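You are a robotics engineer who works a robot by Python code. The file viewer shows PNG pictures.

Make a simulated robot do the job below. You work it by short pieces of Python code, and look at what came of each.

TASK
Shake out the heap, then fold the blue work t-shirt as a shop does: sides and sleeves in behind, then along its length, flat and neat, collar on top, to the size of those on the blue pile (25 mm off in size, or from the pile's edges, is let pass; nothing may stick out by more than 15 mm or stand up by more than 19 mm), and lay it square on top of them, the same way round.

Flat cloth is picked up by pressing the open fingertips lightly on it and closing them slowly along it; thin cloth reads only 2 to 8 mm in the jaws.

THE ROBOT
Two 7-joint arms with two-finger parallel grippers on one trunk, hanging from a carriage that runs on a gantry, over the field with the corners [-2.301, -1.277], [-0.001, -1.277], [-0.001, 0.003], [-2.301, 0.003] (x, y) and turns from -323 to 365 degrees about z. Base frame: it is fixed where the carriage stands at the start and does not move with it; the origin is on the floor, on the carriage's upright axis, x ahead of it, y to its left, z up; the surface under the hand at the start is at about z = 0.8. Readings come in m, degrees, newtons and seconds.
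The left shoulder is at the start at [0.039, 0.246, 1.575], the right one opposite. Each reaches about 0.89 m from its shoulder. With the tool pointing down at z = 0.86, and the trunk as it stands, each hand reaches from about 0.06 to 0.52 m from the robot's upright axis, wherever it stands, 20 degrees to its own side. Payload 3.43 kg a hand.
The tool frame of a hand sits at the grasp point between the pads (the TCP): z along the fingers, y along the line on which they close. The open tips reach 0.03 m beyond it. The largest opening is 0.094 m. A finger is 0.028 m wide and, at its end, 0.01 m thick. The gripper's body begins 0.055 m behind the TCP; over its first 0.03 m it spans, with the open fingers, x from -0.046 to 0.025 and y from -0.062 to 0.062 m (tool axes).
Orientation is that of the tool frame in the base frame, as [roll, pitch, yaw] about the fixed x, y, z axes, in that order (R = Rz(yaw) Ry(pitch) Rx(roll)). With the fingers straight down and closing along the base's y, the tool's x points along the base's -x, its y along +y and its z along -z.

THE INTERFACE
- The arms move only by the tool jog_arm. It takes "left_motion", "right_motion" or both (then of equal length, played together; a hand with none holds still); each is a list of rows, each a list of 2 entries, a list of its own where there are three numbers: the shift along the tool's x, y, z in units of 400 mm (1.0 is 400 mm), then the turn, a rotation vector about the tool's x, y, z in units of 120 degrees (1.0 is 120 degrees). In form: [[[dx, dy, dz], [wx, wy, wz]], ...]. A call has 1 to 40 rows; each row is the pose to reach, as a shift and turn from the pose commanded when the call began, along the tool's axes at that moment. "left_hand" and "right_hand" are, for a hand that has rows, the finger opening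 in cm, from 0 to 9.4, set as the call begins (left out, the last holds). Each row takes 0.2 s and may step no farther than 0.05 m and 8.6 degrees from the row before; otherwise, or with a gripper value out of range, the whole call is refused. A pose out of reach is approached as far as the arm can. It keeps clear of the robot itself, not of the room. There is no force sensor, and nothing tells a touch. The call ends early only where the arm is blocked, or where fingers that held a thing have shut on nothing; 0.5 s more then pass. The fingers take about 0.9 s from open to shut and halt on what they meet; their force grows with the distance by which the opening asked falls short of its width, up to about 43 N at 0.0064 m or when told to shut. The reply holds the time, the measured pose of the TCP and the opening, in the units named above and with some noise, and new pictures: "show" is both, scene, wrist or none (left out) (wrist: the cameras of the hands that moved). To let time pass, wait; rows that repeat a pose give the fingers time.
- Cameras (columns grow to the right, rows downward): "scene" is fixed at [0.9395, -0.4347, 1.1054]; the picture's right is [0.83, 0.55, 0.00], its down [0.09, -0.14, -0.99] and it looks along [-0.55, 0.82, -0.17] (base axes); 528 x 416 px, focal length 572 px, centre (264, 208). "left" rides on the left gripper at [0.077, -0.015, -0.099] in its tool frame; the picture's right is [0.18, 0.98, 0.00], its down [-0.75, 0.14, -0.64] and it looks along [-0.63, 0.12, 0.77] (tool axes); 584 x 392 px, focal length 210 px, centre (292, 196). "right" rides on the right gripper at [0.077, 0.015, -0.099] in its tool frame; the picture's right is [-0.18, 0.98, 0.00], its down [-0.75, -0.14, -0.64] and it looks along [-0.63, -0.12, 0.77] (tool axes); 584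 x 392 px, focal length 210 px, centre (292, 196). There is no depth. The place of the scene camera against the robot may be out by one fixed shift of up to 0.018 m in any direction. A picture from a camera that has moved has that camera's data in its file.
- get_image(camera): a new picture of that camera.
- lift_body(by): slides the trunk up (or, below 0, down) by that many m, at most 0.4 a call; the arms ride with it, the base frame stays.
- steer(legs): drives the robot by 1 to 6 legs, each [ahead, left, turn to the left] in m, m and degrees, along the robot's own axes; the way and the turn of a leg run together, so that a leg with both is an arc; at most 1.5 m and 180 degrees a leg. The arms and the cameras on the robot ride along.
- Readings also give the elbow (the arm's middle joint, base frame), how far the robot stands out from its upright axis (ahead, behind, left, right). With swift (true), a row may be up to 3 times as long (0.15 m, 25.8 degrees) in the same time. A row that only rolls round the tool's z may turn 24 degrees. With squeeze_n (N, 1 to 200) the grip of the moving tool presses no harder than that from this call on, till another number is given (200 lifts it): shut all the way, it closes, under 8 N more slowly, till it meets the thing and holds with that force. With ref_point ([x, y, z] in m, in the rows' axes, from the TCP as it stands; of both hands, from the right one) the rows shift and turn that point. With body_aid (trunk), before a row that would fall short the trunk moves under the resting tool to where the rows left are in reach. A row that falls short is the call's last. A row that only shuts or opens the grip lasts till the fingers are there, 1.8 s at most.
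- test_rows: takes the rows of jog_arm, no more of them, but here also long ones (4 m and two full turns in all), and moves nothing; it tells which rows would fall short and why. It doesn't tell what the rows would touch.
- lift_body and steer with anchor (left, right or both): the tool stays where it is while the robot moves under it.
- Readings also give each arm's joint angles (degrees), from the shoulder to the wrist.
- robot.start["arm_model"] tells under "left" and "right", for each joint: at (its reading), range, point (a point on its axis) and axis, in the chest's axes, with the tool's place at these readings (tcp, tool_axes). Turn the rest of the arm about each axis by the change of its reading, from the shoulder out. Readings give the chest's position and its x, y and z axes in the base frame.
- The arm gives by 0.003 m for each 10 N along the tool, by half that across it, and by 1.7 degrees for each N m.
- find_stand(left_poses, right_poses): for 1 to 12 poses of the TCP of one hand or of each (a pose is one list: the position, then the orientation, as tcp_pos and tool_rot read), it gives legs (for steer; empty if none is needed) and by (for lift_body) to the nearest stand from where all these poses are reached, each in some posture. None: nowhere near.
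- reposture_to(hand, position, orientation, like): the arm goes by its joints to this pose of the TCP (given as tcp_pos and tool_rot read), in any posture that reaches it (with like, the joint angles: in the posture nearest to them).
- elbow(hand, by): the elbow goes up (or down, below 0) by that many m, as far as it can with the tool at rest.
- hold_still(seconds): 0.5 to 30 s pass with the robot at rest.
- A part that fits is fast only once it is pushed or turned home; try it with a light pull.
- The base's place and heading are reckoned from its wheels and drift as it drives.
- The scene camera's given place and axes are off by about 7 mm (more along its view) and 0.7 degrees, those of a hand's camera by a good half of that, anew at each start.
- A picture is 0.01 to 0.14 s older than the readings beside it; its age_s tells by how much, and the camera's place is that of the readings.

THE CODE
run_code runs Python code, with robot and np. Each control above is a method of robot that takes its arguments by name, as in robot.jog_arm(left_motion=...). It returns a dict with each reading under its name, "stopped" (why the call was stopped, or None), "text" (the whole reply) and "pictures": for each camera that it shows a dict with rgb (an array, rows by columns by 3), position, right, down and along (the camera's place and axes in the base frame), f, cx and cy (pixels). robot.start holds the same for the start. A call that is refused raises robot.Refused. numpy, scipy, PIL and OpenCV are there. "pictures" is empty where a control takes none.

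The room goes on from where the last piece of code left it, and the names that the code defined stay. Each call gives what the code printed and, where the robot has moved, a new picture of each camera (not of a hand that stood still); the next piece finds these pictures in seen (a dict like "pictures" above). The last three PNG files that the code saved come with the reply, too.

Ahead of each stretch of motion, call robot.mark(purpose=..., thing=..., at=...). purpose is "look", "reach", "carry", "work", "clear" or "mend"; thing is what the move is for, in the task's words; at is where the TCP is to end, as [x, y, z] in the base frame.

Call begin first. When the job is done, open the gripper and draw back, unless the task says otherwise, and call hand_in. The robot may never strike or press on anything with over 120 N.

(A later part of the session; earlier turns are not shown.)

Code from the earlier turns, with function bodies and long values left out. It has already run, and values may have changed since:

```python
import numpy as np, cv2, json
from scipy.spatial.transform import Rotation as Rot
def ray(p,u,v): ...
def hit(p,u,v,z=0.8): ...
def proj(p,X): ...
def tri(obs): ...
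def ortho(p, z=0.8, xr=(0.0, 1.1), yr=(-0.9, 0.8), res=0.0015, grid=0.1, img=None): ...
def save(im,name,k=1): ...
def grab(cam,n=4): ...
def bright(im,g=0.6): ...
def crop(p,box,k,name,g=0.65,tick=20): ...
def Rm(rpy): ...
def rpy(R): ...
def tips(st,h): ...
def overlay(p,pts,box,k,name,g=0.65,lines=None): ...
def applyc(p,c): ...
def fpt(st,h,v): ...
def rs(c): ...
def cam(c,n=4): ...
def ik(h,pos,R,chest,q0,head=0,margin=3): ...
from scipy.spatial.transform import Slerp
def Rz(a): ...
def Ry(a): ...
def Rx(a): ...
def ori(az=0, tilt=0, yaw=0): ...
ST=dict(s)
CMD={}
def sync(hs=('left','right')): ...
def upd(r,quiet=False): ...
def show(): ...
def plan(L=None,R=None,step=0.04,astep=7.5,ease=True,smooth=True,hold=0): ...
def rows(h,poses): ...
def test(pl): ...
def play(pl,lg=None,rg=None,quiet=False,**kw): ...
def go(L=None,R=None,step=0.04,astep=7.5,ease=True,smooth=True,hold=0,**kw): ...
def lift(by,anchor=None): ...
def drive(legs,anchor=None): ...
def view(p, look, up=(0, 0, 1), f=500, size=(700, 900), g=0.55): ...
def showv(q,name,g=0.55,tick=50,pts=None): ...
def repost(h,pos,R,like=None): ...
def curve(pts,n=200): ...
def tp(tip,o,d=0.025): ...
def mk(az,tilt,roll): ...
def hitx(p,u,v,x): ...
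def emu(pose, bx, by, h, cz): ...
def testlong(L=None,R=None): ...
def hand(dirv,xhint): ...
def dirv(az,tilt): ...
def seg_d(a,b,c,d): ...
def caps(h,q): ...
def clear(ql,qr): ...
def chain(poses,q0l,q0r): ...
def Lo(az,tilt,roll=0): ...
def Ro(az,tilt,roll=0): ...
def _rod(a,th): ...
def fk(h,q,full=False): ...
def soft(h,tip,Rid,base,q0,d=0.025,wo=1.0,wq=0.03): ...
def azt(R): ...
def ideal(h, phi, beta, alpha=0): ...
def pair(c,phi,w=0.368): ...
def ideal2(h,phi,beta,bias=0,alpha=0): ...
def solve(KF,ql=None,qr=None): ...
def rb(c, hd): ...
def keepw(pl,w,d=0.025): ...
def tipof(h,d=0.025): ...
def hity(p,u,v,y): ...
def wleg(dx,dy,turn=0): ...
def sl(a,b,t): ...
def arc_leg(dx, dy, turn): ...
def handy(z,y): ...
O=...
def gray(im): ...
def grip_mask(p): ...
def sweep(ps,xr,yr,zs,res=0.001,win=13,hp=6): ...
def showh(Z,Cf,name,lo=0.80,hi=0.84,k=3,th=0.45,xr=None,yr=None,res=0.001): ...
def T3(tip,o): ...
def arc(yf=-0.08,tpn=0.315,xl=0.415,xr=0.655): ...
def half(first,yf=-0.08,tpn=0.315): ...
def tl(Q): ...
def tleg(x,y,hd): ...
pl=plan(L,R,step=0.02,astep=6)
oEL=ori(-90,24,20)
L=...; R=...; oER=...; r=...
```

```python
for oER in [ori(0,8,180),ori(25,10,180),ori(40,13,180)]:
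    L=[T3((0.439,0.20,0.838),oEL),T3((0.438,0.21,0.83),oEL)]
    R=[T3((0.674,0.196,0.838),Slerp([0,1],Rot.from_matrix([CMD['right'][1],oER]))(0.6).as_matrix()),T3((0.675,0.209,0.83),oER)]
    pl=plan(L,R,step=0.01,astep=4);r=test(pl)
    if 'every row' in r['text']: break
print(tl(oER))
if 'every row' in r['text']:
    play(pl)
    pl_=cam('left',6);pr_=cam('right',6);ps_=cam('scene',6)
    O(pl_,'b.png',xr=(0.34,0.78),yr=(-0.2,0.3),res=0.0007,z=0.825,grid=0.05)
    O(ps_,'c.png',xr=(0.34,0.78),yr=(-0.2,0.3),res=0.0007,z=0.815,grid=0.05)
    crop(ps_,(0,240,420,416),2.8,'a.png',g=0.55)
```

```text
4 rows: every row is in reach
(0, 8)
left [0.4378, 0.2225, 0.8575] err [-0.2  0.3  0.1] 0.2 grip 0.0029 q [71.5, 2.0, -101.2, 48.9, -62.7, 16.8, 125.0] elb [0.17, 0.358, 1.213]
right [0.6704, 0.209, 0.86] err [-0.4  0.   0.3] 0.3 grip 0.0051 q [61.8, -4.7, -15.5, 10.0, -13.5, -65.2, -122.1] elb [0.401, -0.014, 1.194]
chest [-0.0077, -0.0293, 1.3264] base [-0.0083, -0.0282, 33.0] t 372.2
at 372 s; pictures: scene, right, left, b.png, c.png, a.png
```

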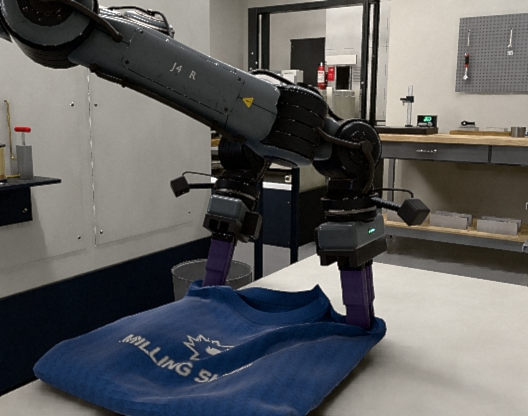

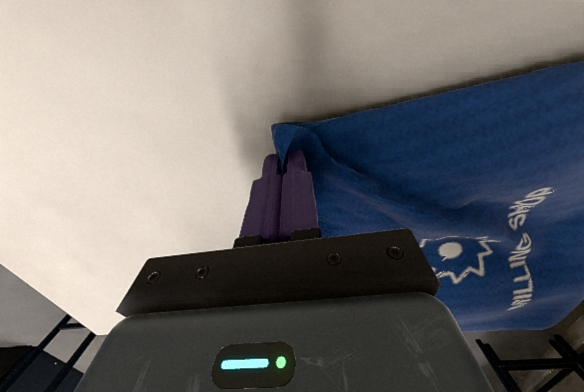

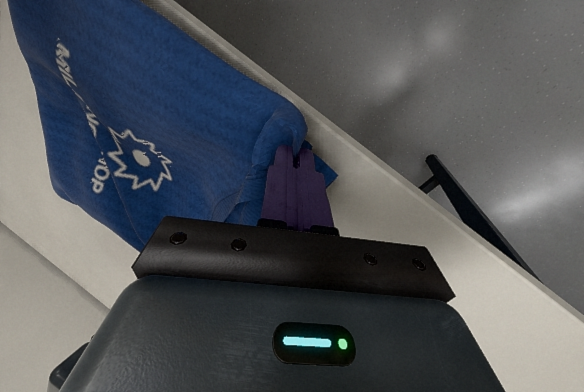

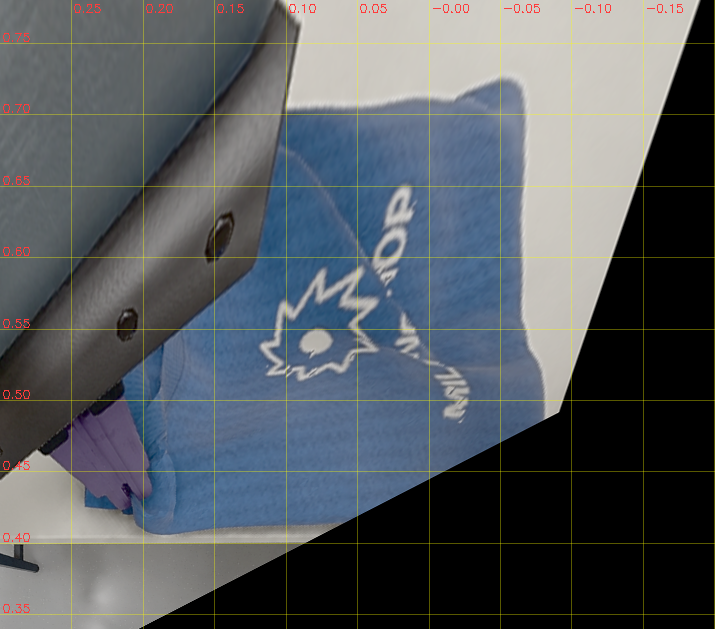

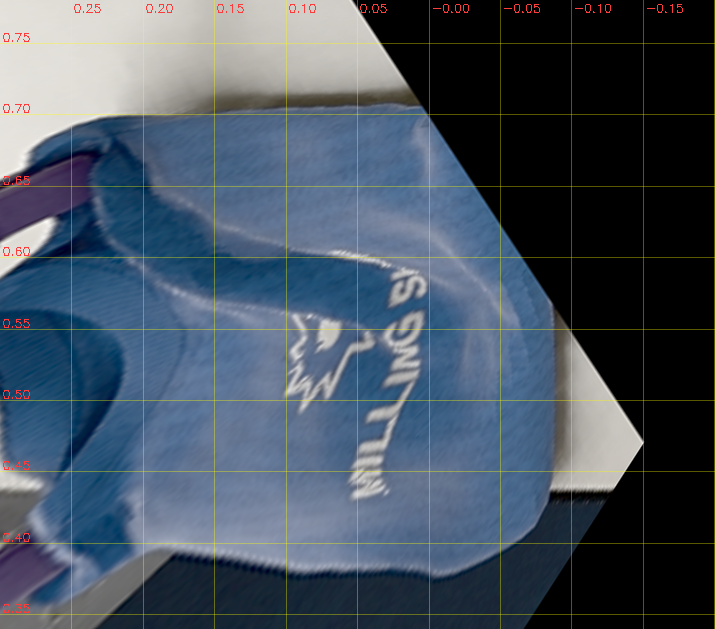

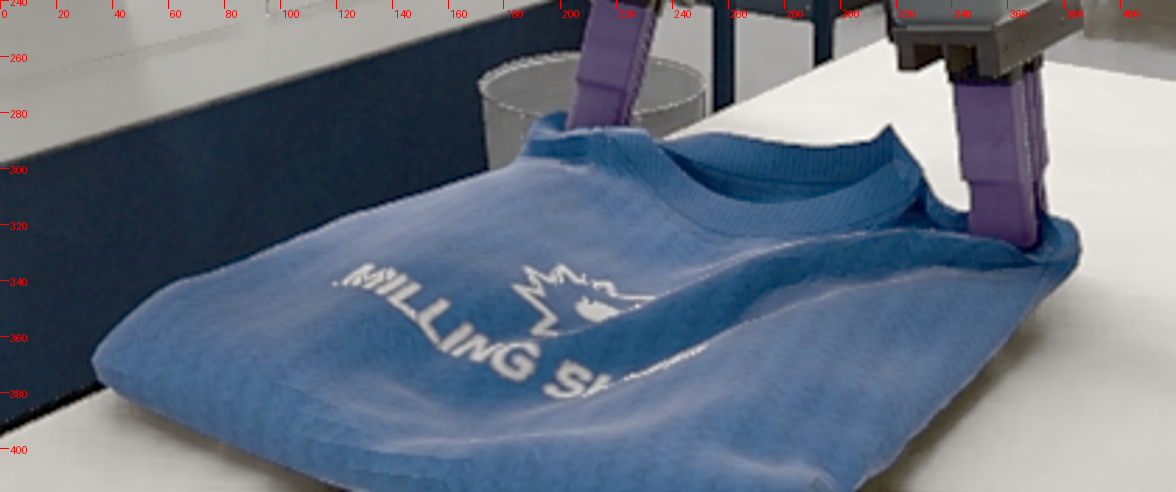

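```python
b=ST['robot x, y, heading'];cz=ST['chest position'][2]
oR3=ori(-40,8,180)
Lr=[T3((0.438,0.175,0.875),ori(-90,22,18)),T3((0.438,0.14,0.935),ori(-90,20,15)),T3((0.438,0.168,0.938),ori(-90,20,15))]
Rr=[T3((0.675,0.175,0.875),ori(-20,6,180)),T3((0.675,0.14,0.935),oR3),T3((0.675,0.174,0.938),oR3)]
Ld=[T3((0.438,0.205,0.885),ori(-90,24,18)),T3((0.438,0.24,0.832),ori(-90,28,20))]
Rd=[T3((0.675,0.21,0.885),ori(-70,9,180)),T3((0.675,0.245,0.832),ori(-80,10,180))]
for by2,hd2 in [(-0.003,46),(-0.003,50)]:
    L=[];R=[]
    for s in np.linspace(0,1,5)[1:]:
        st=(b[0],b[1]+(by2-b[1])*s,b[2]+(hd2-b[2])*s,cz)
        L.append(emu(CMD['left'],*st));R.append(emu(CMD['right'],*st))
    L+=[emu(p,*st) for p in Lr+Ld];R+=[emu(p,*st) for p in Rr+Rd]
    print(by2,hd2,testlong(L,R)[:700])
```

```text
-0.003 46 every row is in reach
-0.003 50 left hand would fall short: row 4, 5, 6, 7, 8, 9 (row 4: joint 2 at its end (1 is at the shoulder); short by 0.041 m and 4.0 degrees; the last pose is in reach with the trunk moved by -0.4 m; with body_aid the robot looks for a place from which the rows are in reach)
at 372 s; pictures: scene
```

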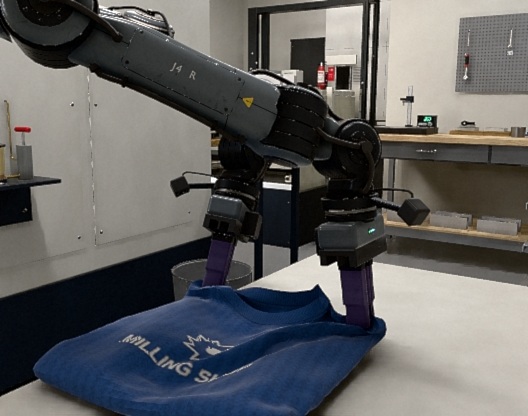

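```python
robot.mark(purpose='mend',thing='blue work t-shirt: lengthen the top half to the size of the pile',at=[0.675,0.245,0.862])
r=drive([tleg(-0.008,-0.006,45)],'both')
pl=plan(Lr,Rr,step=0.02,astep=6);r=test(pl)
if 'every row' in r['text']:
    play(pl)
    pl_=cam('left',6);pr_=cam('right',6);ps_=cam('scene',6)
    O(pl_,'b.png',xr=(0.34,0.78),yr=(-0.2,0.3),res=0.0007,z=0.82,grid=0.05)
    O(ps_,'c.png',xr=(0.34,0.78),yr=(-0.2,0.3),res=0.0007,z=0.815,grid=0.05)
    O(pr_,'a.png',xr=(0.34,0.78),yr=(-0.2,0.3),res=0.0007,z=0.82,grid=0.05)
```

```text
left [0.437, 0.2224, 0.8575] err [0. 0. 0.] 0.0 grip 0.0029 q [74.7, -23.6, -129.9, 30.2, -48.6, 42.4, 135.3] elb [0.159, 0.286, 1.228]
right [0.6698, 0.2093, 0.86] err [0. 0. 0.] 0.0 grip 0.0051 q [48.5, 19.1, -21.3, 40.1, -64.9, -65.1, -68.9] elb [0.45, -0.038, 1.134]
chest [-0.008, -0.0071, 1.3272] base [-0.0094, -0.0064, 45.1] t 375.1
10 rows: every row is in reach
left [0.4376, 0.1786, 0.9661] err [-0.4  0.3 -0.1] 0.4 grip 0.0029 q [88.7, -17.7, -113.6, 54.7, -58.6, 29.4, 139.0] elb [0.16, 0.325, 1.307]
right [0.672, 0.1755, 0.9675] err [ 0.2 -1.2 -0.2] 0.2 grip 0.0051 q [42.3, 3.6, 22.0, 62.8, -62.8, -111.9, -93.5] elb [0.393, -0.0, 1.097]
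chest [-0.008, -0.0071, 1.3269] base [-0.0094, -0.0064, 45.1] t 377.5
at 378 s; pictures: scene, right, left, b.png, c.png, a.png
```

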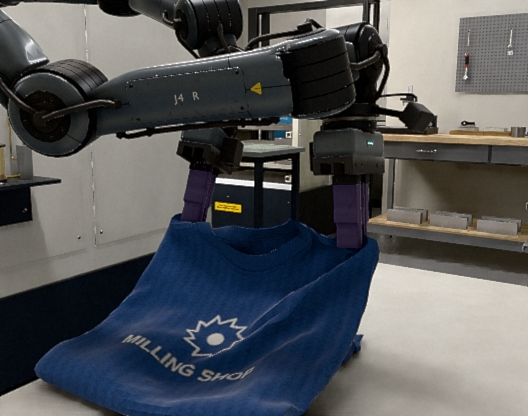

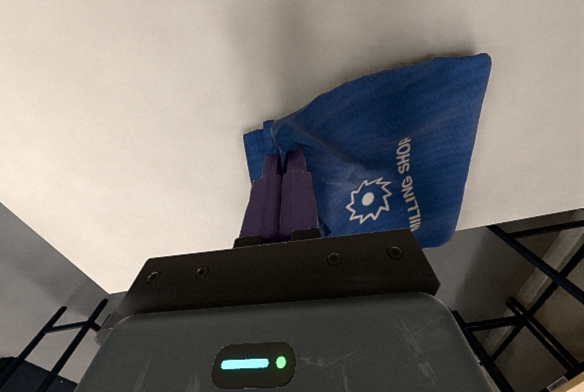

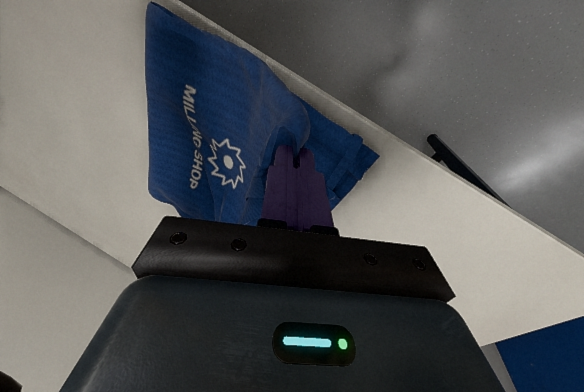

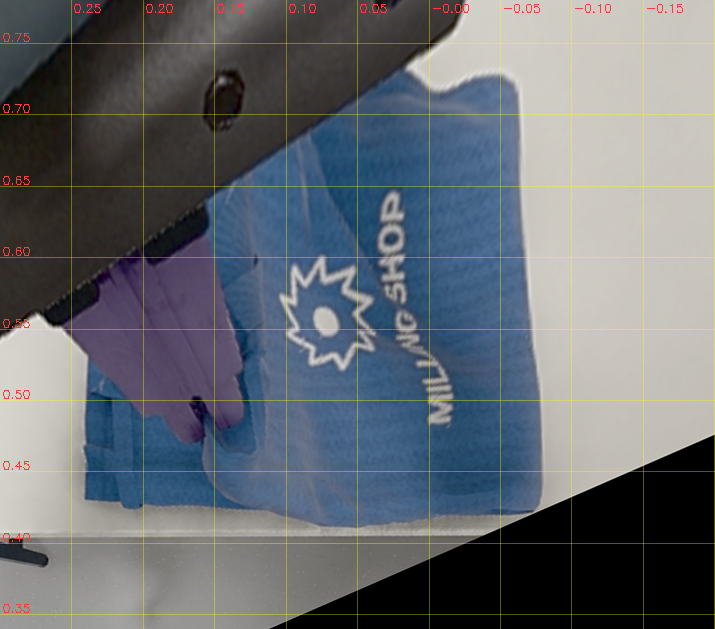

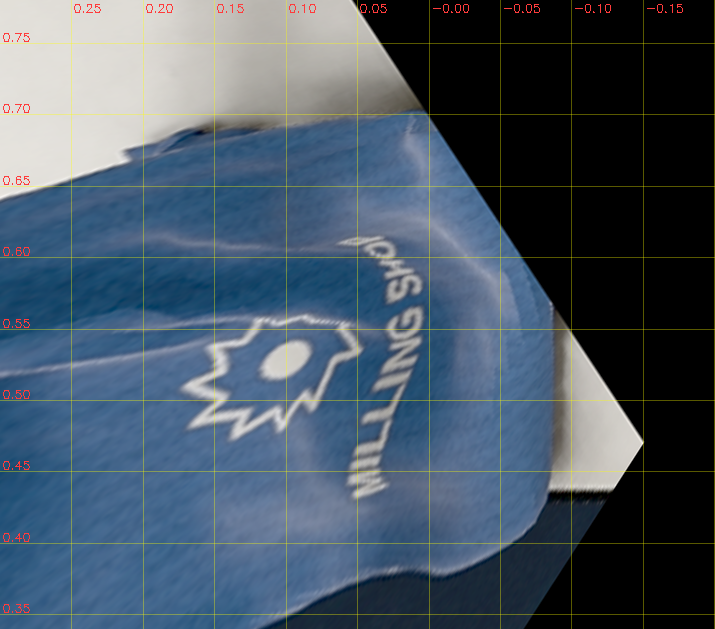

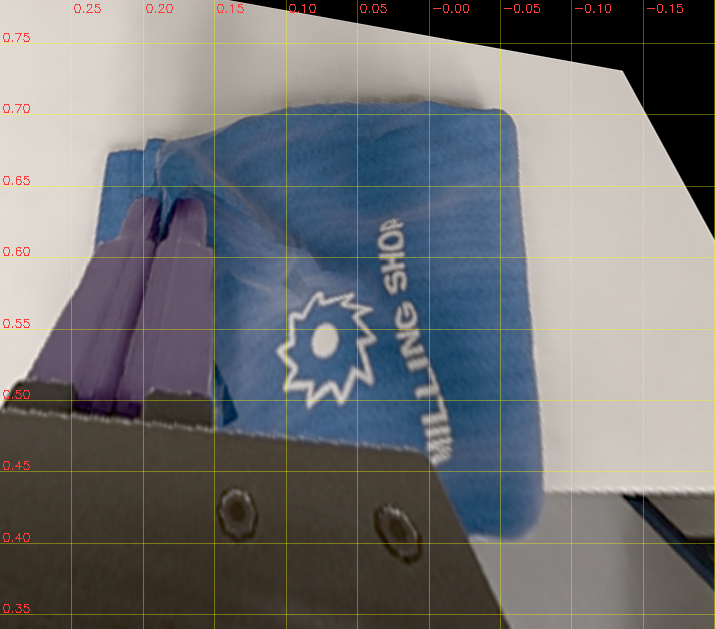

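```python
for oR4 in [ori(-20,12,180),ori(10,16,180),ori(30,20,180)]:
    pl=plan([T3((0.438,0.19,0.96),ori(-90,20,15))],[T3((0.675,0.194,0.96),oR4)],step=0.012,astep=5);r=test(pl)
    if 'every row' in r['text']: break
if 'every row' in r['text']:
    play(pl)
    pl_=cam('left',6);pr_=cam('right',6);ps_=cam('scene',6)
    O(pl_,'b.png',xr=(0.34,0.78),yr=(-0.2,0.3),res=0.0007,z=0.82,grid=0.05)
    O(ps_,'c.png',xr=(0.34,0.78),yr=(-0.2,0.3),res=0.0007,z=0.815,grid=0.05)
    O(pr_,'a.png',xr=(0.34,0.78),yr=(-0.2,0.3),res=0.0007,z=0.82,grid=0.05)
```

```text
4 rows: every row is in reach
left [0.4383, 0.2005, 0.9885] err [0.3 0.2 0.3] 0.3 grip 0.0029 q [91.2, -15.6, -112.6, 55.4, -60.4, 31.3, 137.4] elb [0.155, 0.337, 1.322]
right [0.6696, 0.1963, 0.9892] err [ 0.5  0.2 -0.1] 0.3 grip 0.0051 q [42.3, 3.0, 18.0, 66.3, -63.2, -110.9, -90.7] elb [0.39, 0.005, 1.097]
chest [-0.008, -0.0071, 1.3269] base [-0.0094, -0.0064, 45.1] t 379.6
at 380 s; pictures: scene, right, left, b.png, c.png, a.png
```

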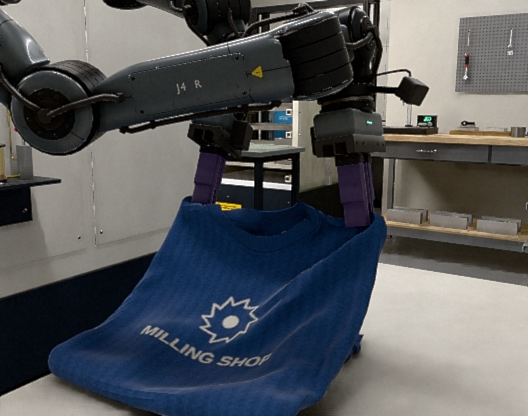

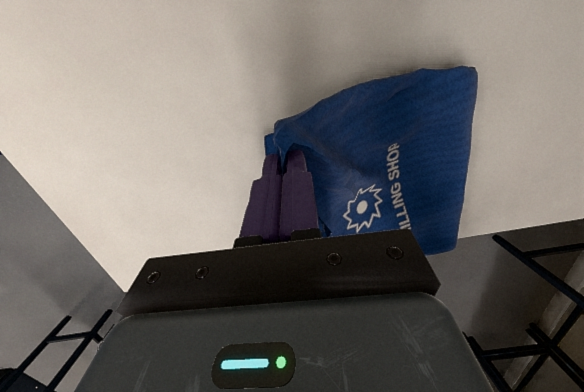

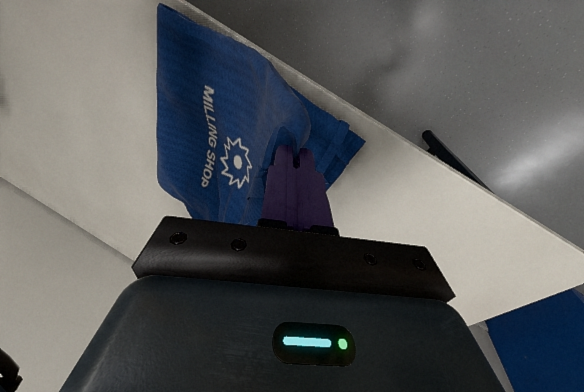

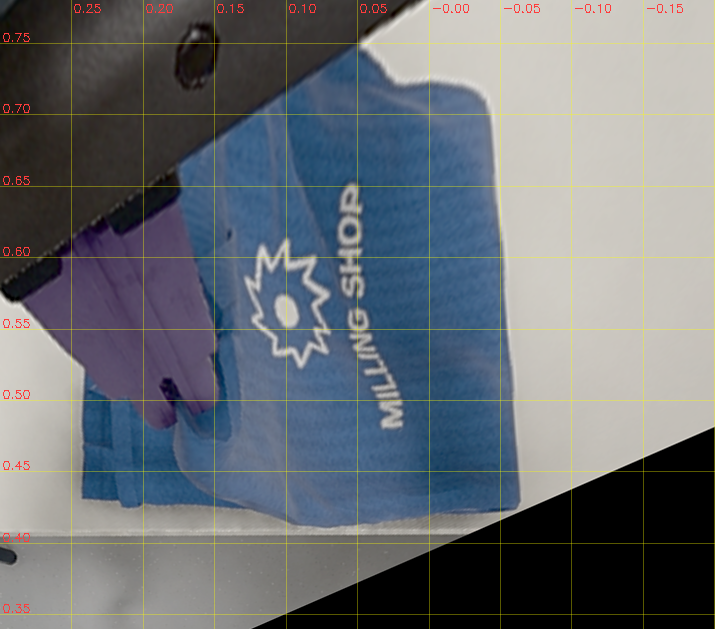

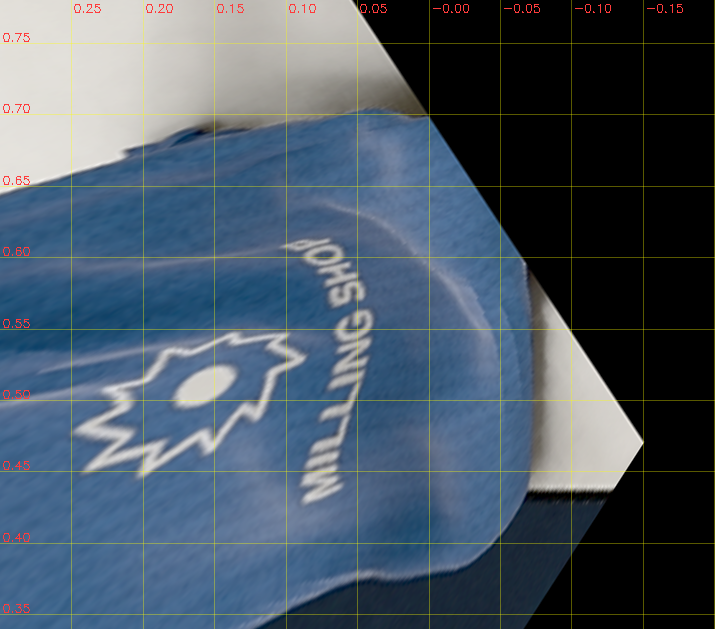

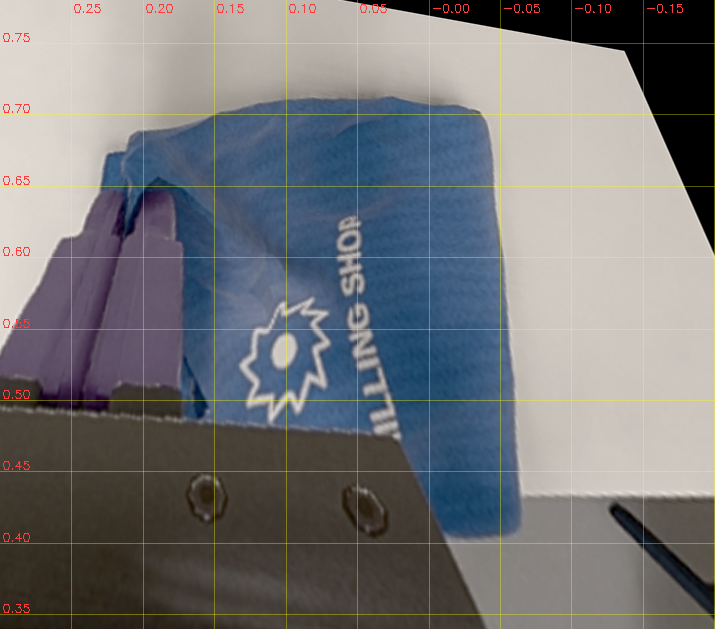

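```python
robot.mark(purpose='work',thing='blue work t-shirt: fold along its length, collar on top',at=[0.67,0.252,0.86])
oEL=ori(-90,38,20)
for oER in [ori(-85,24,180),ori(-80,18,180),ori(-70,13,180),ori(-50,10,180),ori(-20,10,180)]:
    L=[T3((0.436,0.214,0.898),ori(-90,29,18)),T3((0.434,0.24,0.834),oEL)]
    R=[T3((0.673,0.22,0.898),Slerp([0,1],Rot.from_matrix([CMD['right'][1],oER]))(0.5).as_matrix()),T3((0.671,0.247,0.832),oER)]
    pl=plan(L,R,step=0.02,astep=5);r=test(pl)
    if 'every row' in r['text']: break
print(tl(oER))
if 'every row' in r['text']:
    play(pl)
    pl_=cam('left',6);pr_=cam('right',6);ps_=cam('scene',6)
    O(pl_,'b.png',xr=(0.34,0.78),yr=(-0.2,0.32),res=0.0007,z=0.825,grid=0.05)
    O(ps_,'c.png',xr=(0.34,0.78),yr=(-0.2,0.32),res=0.0007,z=0.815,grid=0.05)
    crop(ps_,(0,240,420,416),2.8,'a.png',g=0.55)
```

```text
9 rows: right hand would fall short: row 7, 8, 9 (row 7: the arm is stretched; short by 0.006 m and 1.0 degrees; the last pose is in reach with the trunk moved by -0.15 m; with body_aid the robot looks for a place from which the rows are in reach)
9 rows: right hand would fall short: row 8, 9 (row 8: the arm is stretched; short by 0.007 m and 1.0 degrees; the last pose is in reach with the trunk moved by -0.05 m; with body_aid the robot looks for a place from which the rows are in reach)
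9 rows: every row is in reach
(-70, 13)
left [0.434, 0.2581, 0.8572] err [-0.  -0.4 -0.4] 0.2 grip 0.0029 q [69.3, -22.0, -143.1, 17.6, -27.5, 67.6, 145.2] elb [0.1451, 0.29, 1.196]
right [0.6685, 0.253, 0.8614] err [-0.2 -0.3  0.2] 0.2 grip 0.0051 q [61.2, 4.6, -15.9, 11.6, -19.9, -76.9, -112.8] elb [0.427, 0.055, 1.191]
chest [-0.008, -0.0073, 1.3276] base [-0.0094, -0.0064, 45.1] t 382.3
at 384 s; pictures: scene, right, left, b.png, c.png, a.png
```

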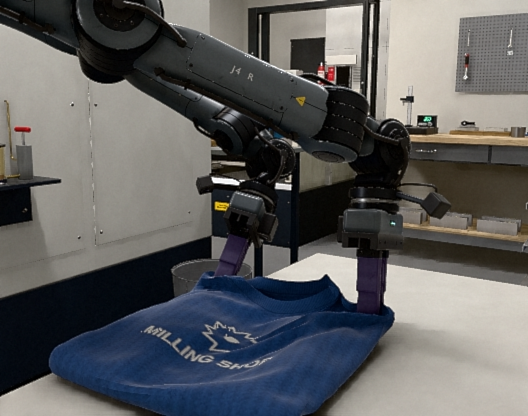

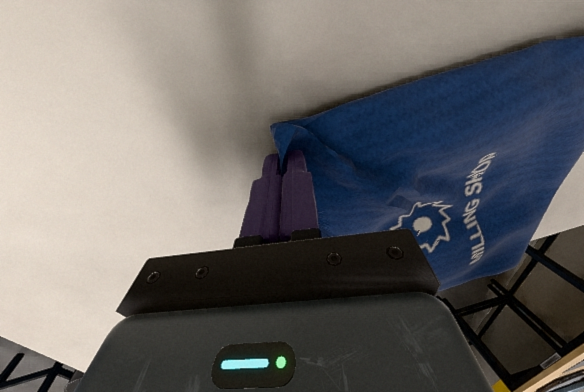

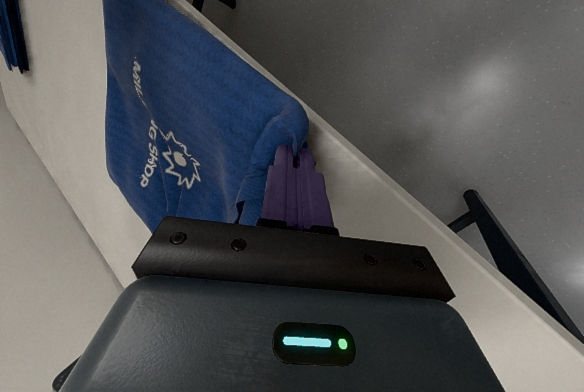

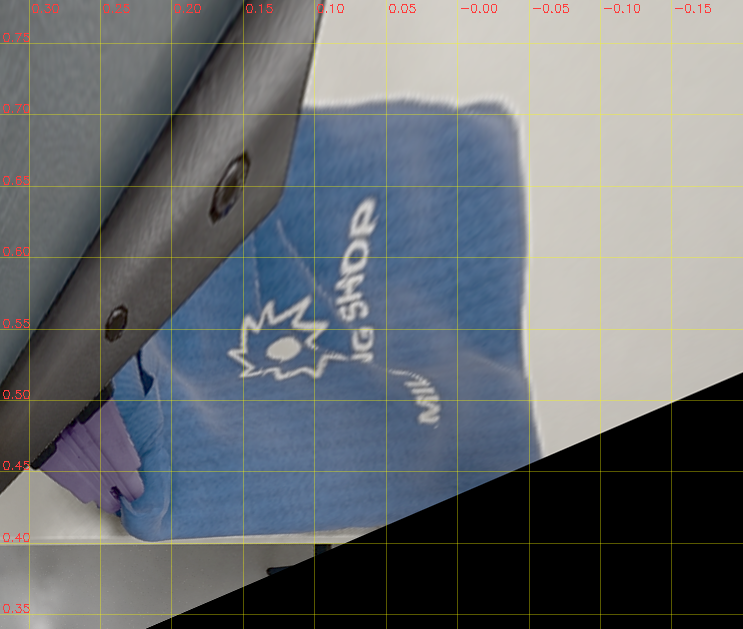

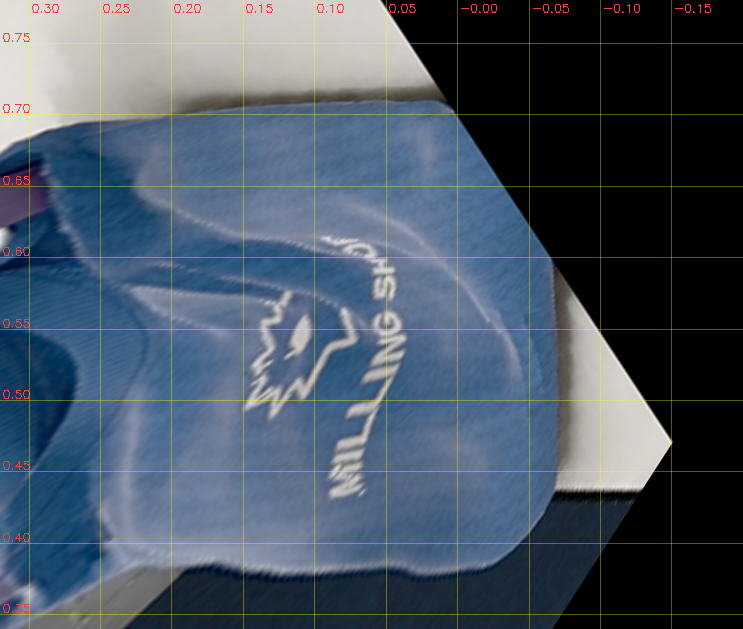

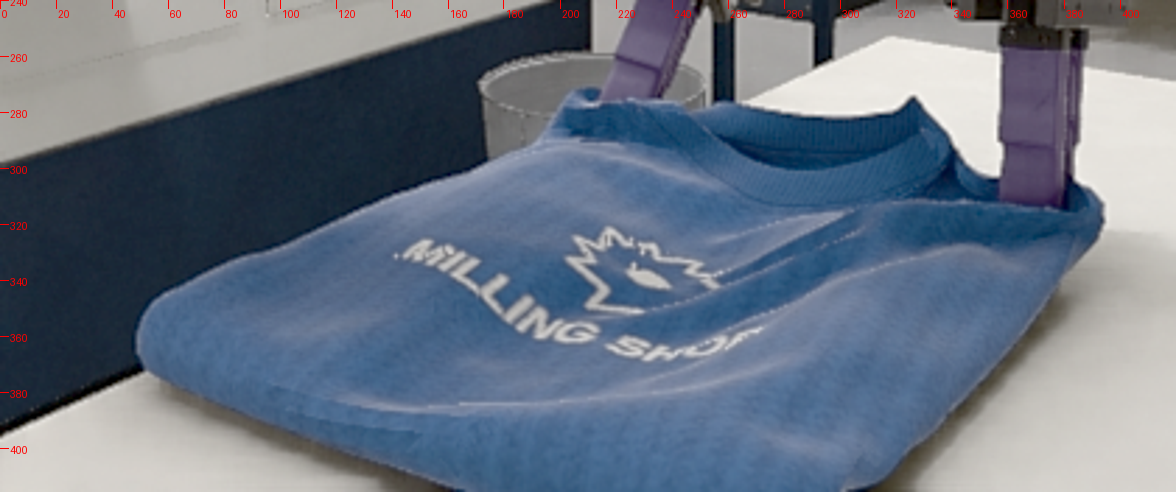

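```python
robot.mark(purpose='clear',thing='blue work t-shirt',at=[0.66,0.24,0.96])
L=[T3((0.434,0.282,0.834),ori(-90,26,18)),T3((0.436,0.285,0.87),ori(-90,18,10)),T3((0.44,0.24,0.93),ori(-60,10,0))]
R=[T3((0.671,0.285,0.831),ori(20,9,180)),T3((0.668,0.285,0.87),ori(20,9,180)),T3((0.665,0.235,0.93),ori(20,10,180))]
pl=plan(L,R,step=0.018,astep=5);r=test(pl)
if 'every row' in r['text']:
    go(L=[(None,None)],R=[(None,None)],hold=3,lg=2.2,rg=2.4,quiet=True)
    play(pl)
    V8=[cam('left',6),cam('right',6),cam('scene',6)]
    O(V8[0],'b.png',xr=(0.34,0.78),yr=(-0.15,0.35),res=0.0007,z=0.83,grid=0.05)
    O(V8[1],'c.png',xr=(0.34,0.78),yr=(-0.15,0.35),res=0.0007,z=0.83,grid=0.05)
    crop(V8[2],(20,240,440,416),2.8,'a.png',g=0.55)
```

```text
12 rows: every row is in reach
left [0.4373, 0.2442, 0.9596] err [-0.1 -0.3  0.1] 0.3 grip 0.022 q [94.9, -14.1, -122.3, 63.4, -51.1, 22.4, 129.3] elb [0.15, 0.347, 1.338]
right [0.6606, 0.2328, 0.9591] err [ 0.5 -0.4 -0.4] 0.3 grip 0.024 q [38.8, 4.1, 11.5, 66.6, -47.3, -98.1, -100.4] elb [0.382, -0.008, 1.0829]
chest [-0.0079, -0.0071, 1.3273] base [-0.0094, -0.0064, 45.1] t 387.8
at 388 s; pictures: scene, right, left, b.png, c.png, a.png
```

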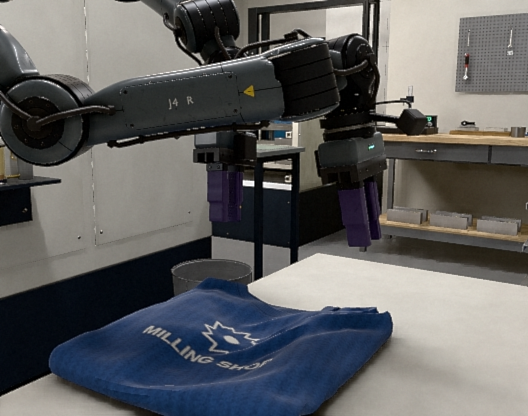

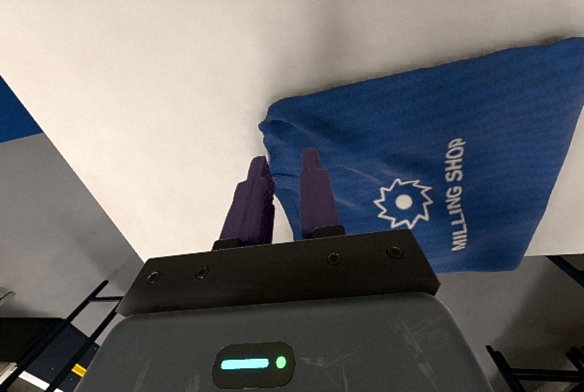

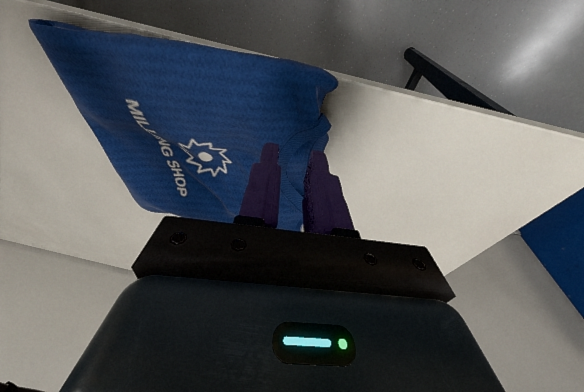

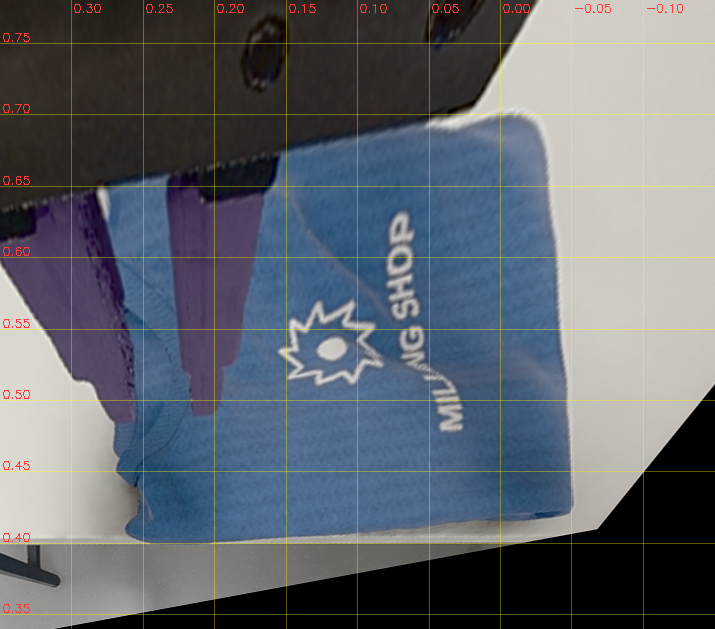

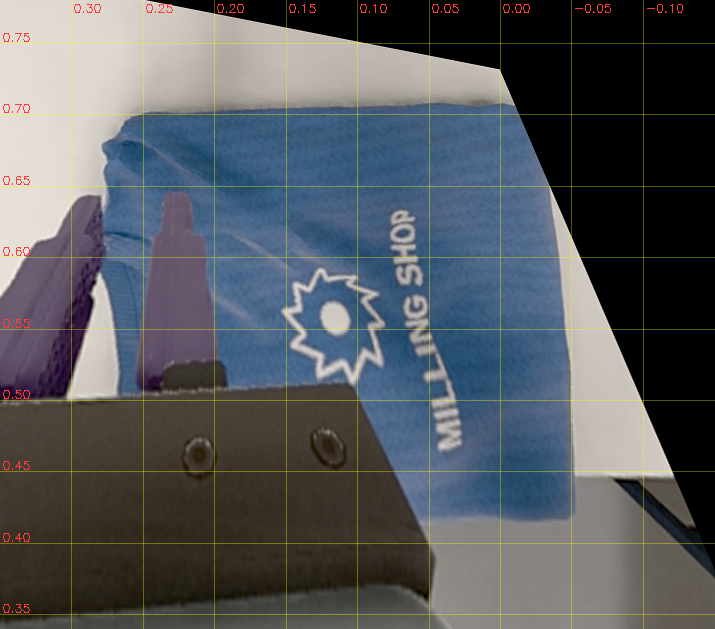

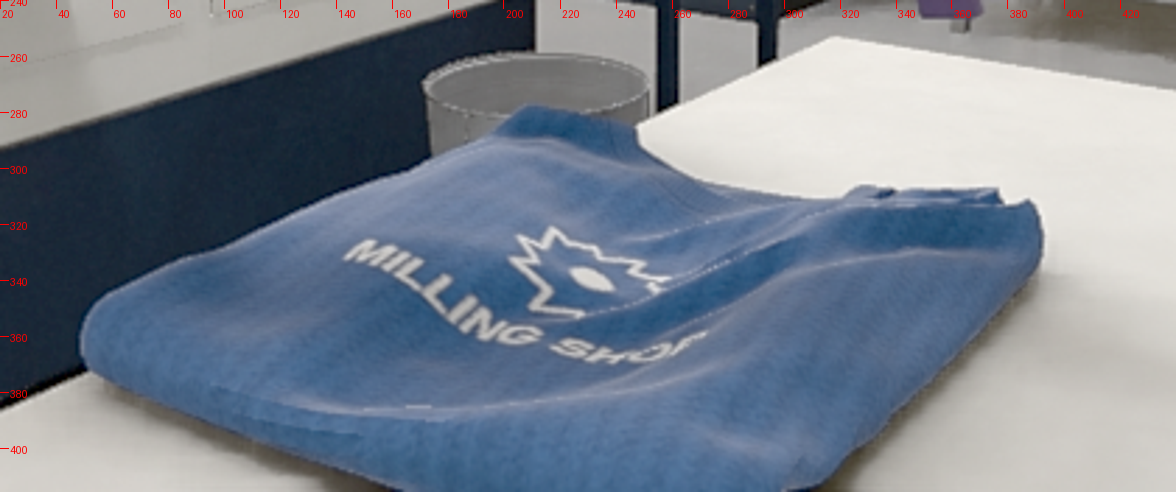

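```python
Z,Cf=sweep(V8,(0.38,0.73),(-0.08,0.32),np.arange(0.798,0.87,0.001),win=15)
showh(Z,Cf,'a.png',th=0.3,k=3,hi=0.86)
q=view(V8[0],(0.46,0.24,0.825),up=(1,0,0),f=1000,size=(900,800));showv(q,'b.png')
q=view(V8[1],(0.63,0.24,0.825),up=(1,0,0),f=1000,size=(900,800));showv(q,'c.png')
```

```text
at 388 s; pictures: a.png, b.png, c.png
```

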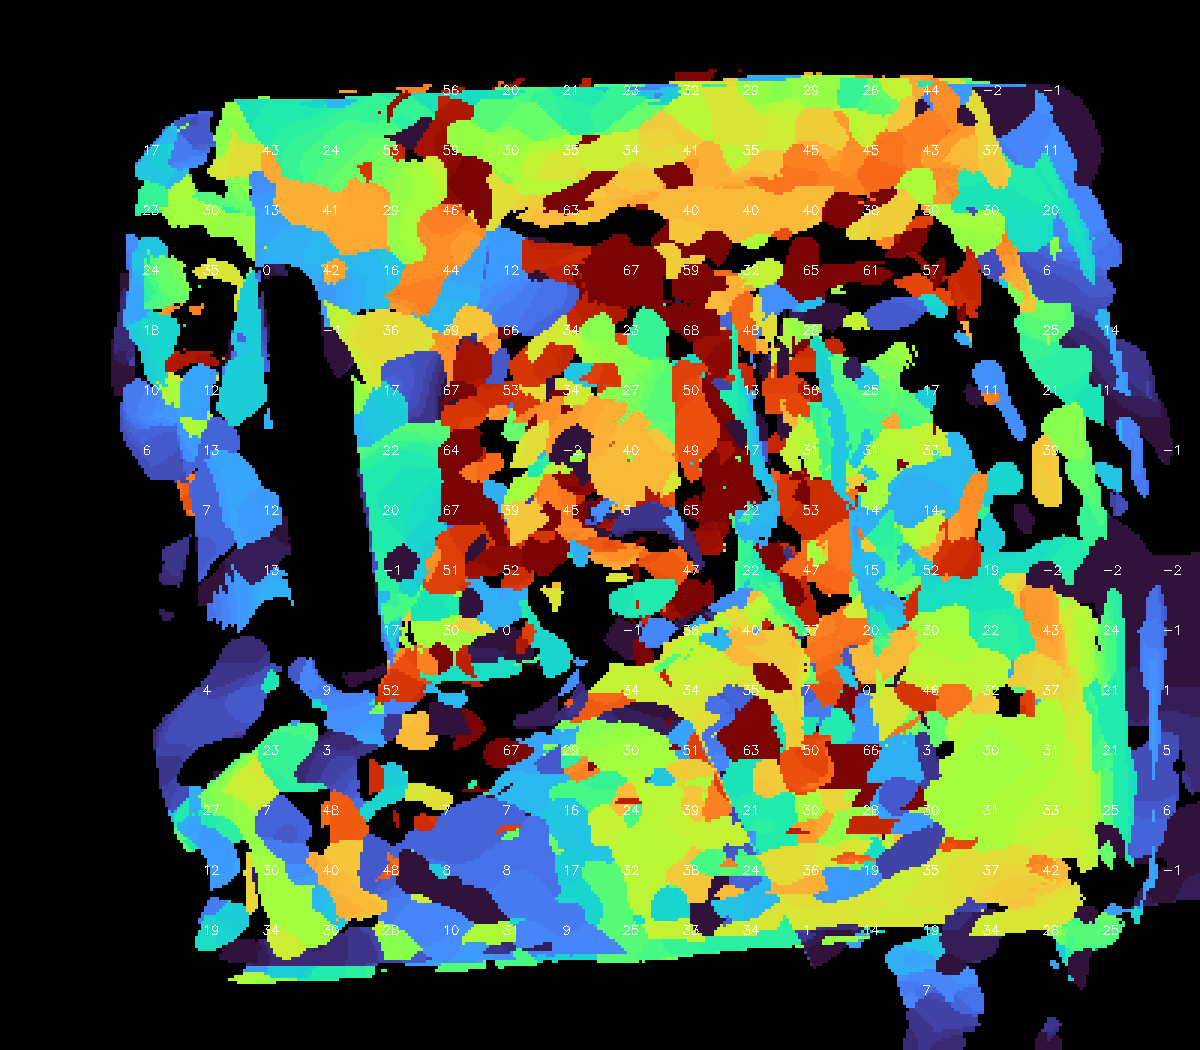

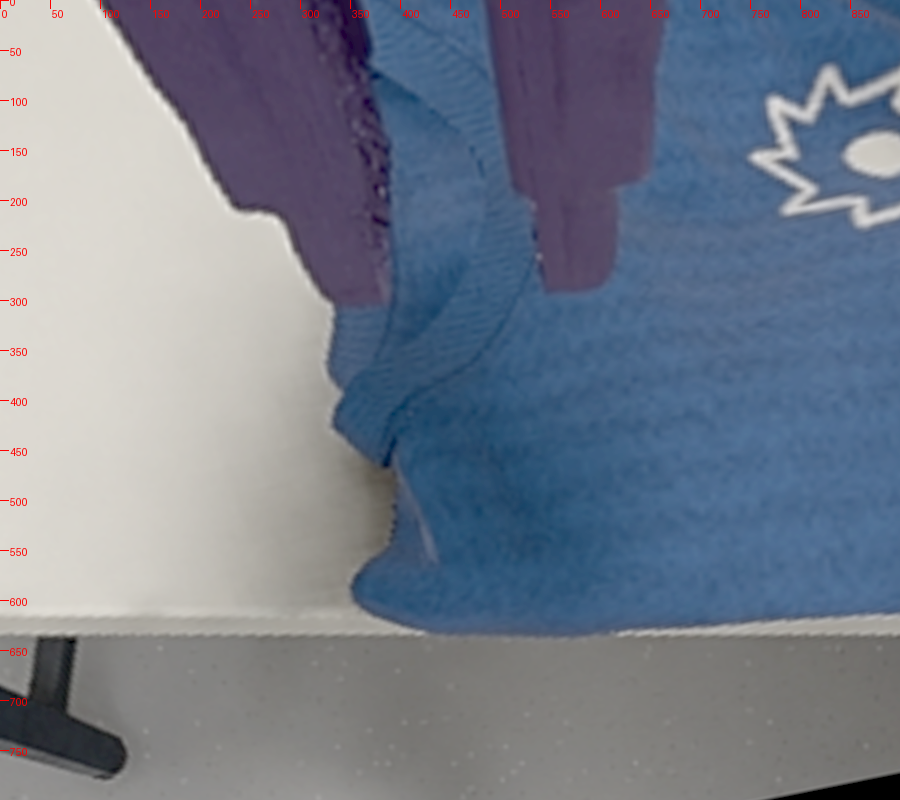

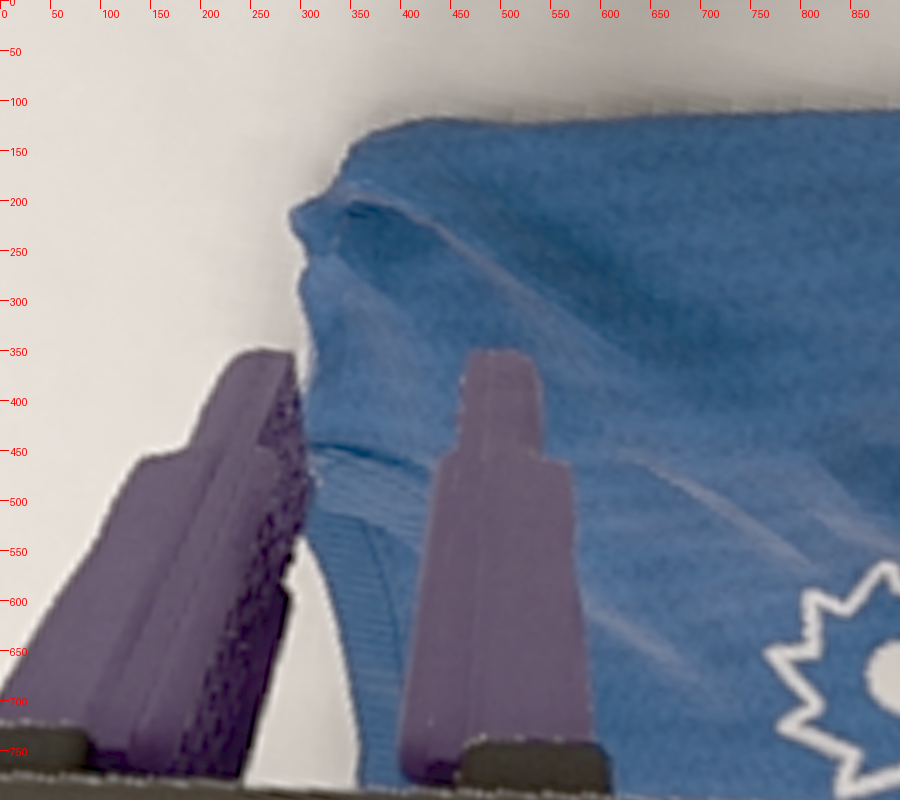

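```python
b=ST['robot x, y, heading'];cz=ST['chest position'][2]
ql0=np.array(ST['left_joint angles']);qr0=np.array(ST['right_joint angles'])
for hd,c2 in [(45,1.2),(45,1.12),(50,1.2),(52,1.15),(56,1.2)]:
    print(hd,c2)
    oL_=ori(0,24,-90);oR_=ori(180,20,90)
    chain([(T3((0.425,0.205,0.815),oL_),T3((0.68,0.2,0.812),oR_),(-0.006,-0.004,hd,c2))],ql0+[0,0,0,0,0,0,-90],qr0+[20,0,0,-40,0,0,90])
```

```text
45 1.2
L [  98.   -8. -120.   91.  -45.  -12.   54.] 0 0 [0.13 0.38 1.23] | R [  64.   13.   25.   17.  -42. -103.  -22.] 0 0 [0.48 0.   1.08] | clr 0.15
45 1.12
L [ 107.   -5. -113.   96.  -50.   -6.   57.] 0 0 [0.12 0.39 1.2 ] | R [  75.   16.   30.    6.  -60. -109.   -3.] 0 0 [ 0.5  -0.    1.07] | clr 0.161
50 1.2
L [  98.  -13. -119.   87.  -44.  -10.   50.] 0 0 [0.12 0.37 1.23] | R [  64.   19.   33.   15.  -62. -106.   -5.] 0 0 [0.49 0.01 1.08] | clr 0.154
52 1.15
L [ 103.  -13. -115.   89.  -48.   -6.   51.] 0 0 [0.1  0.37 1.21] | R [  71.   25.   38.    5.  -75. -112.    9.] 3 0 [0.52 0.01 1.08] | clr 0.16
56 1.2
L [  97.  -19. -119.   82.  -43.   -7.   47.] 0 0 [0.1  0.35 1.22] | R [  66.   30.   33.    5.  -79. -102.   11.] 0 0 [0.52 0.02 1.11] | clr 0.167
at 388 s; pictures: none, as the robot has not moved
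```

```python
robot.mark(purpose='reach',thing='folded blue work t-shirt: side folds at the collar end',at=[0.69,0.2,0.84])
oL_=ori(0,24,-90);oR_=ori(180,18,90)
L=[T3((0.425,0.215,0.995),oL_)];R=[T3((0.685,0.205,0.995),oR_)]
pl=plan(L,R,step=0.03,astep=7.5);r=test(pl)
print(testlong(L+[emu(T3((0.425,0.205,0.815),oL_),b[0],b[1],b[2],cz-0.12)],R+[emu(T3((0.68,0.2,0.812),oR_),b[0],b[1],b[2],cz-0.12)]))
```

```text
14 rows: every row is in reach
every row is in reach
at 388 s; pictures: scene
```

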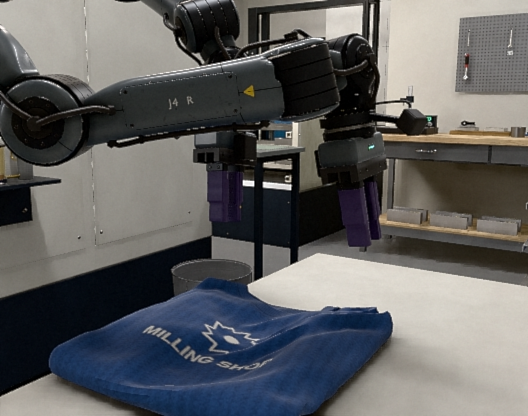

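```python
n=len(pl['left']);k=4
play({h:v[:k] for h,v in pl.items()},lg=6.5,rg=6.5,quiet=True)
V9=[cam('left',6),cam('right',6)]
play({h:v[k:] for h,v in pl.items()})
V10=[cam('left',6),cam('right',6)]
zs=np.arange(0.798,0.87,0.001)
Z1,C1=sweep([V8[0],V9[0]],(0.38,0.73),(-0.08,0.32),zs,win=13)
Z2,C2=sweep([V8[1],V9[1]],(0.38,0.73),(-0.08,0.32),zs,win=13)
showh(Z1,C1,'a.png',th=0.4,k=3,hi=0.86);showh(Z2,C2,'b.png',th=0.4,k=3,hi=0.86)
O(V10[0],'c.png',xr=(0.34,0.78),yr=(-0.15,0.35),res=0.0007,z=0.825,grid=0.05)
```

```text
left [0.4128, 0.2146, 1.0226] err [ 0.  -0.4  0.2] 0.1 grip 0.0651 q [110.3, -8.3, -123.1, 95.5, -40.1, -3.9, 59.9] elb [0.123, 0.366, 1.426]
right [0.6951, 0.2055, 1.0231] err [ 0.8  0.5 -0.4] 0.3 grip 0.0649 q [57.6, 6.8, 17.0, 42.8, -3.2, -115.3, -55.1] elb [0.441, 0.025, 1.172]
chest [-0.008, -0.0071, 1.3265] base [-0.0094, -0.0064, 45.1] t 391.7
at 392 s; pictures: scene, right, left, a.png, b.png, c.png
```

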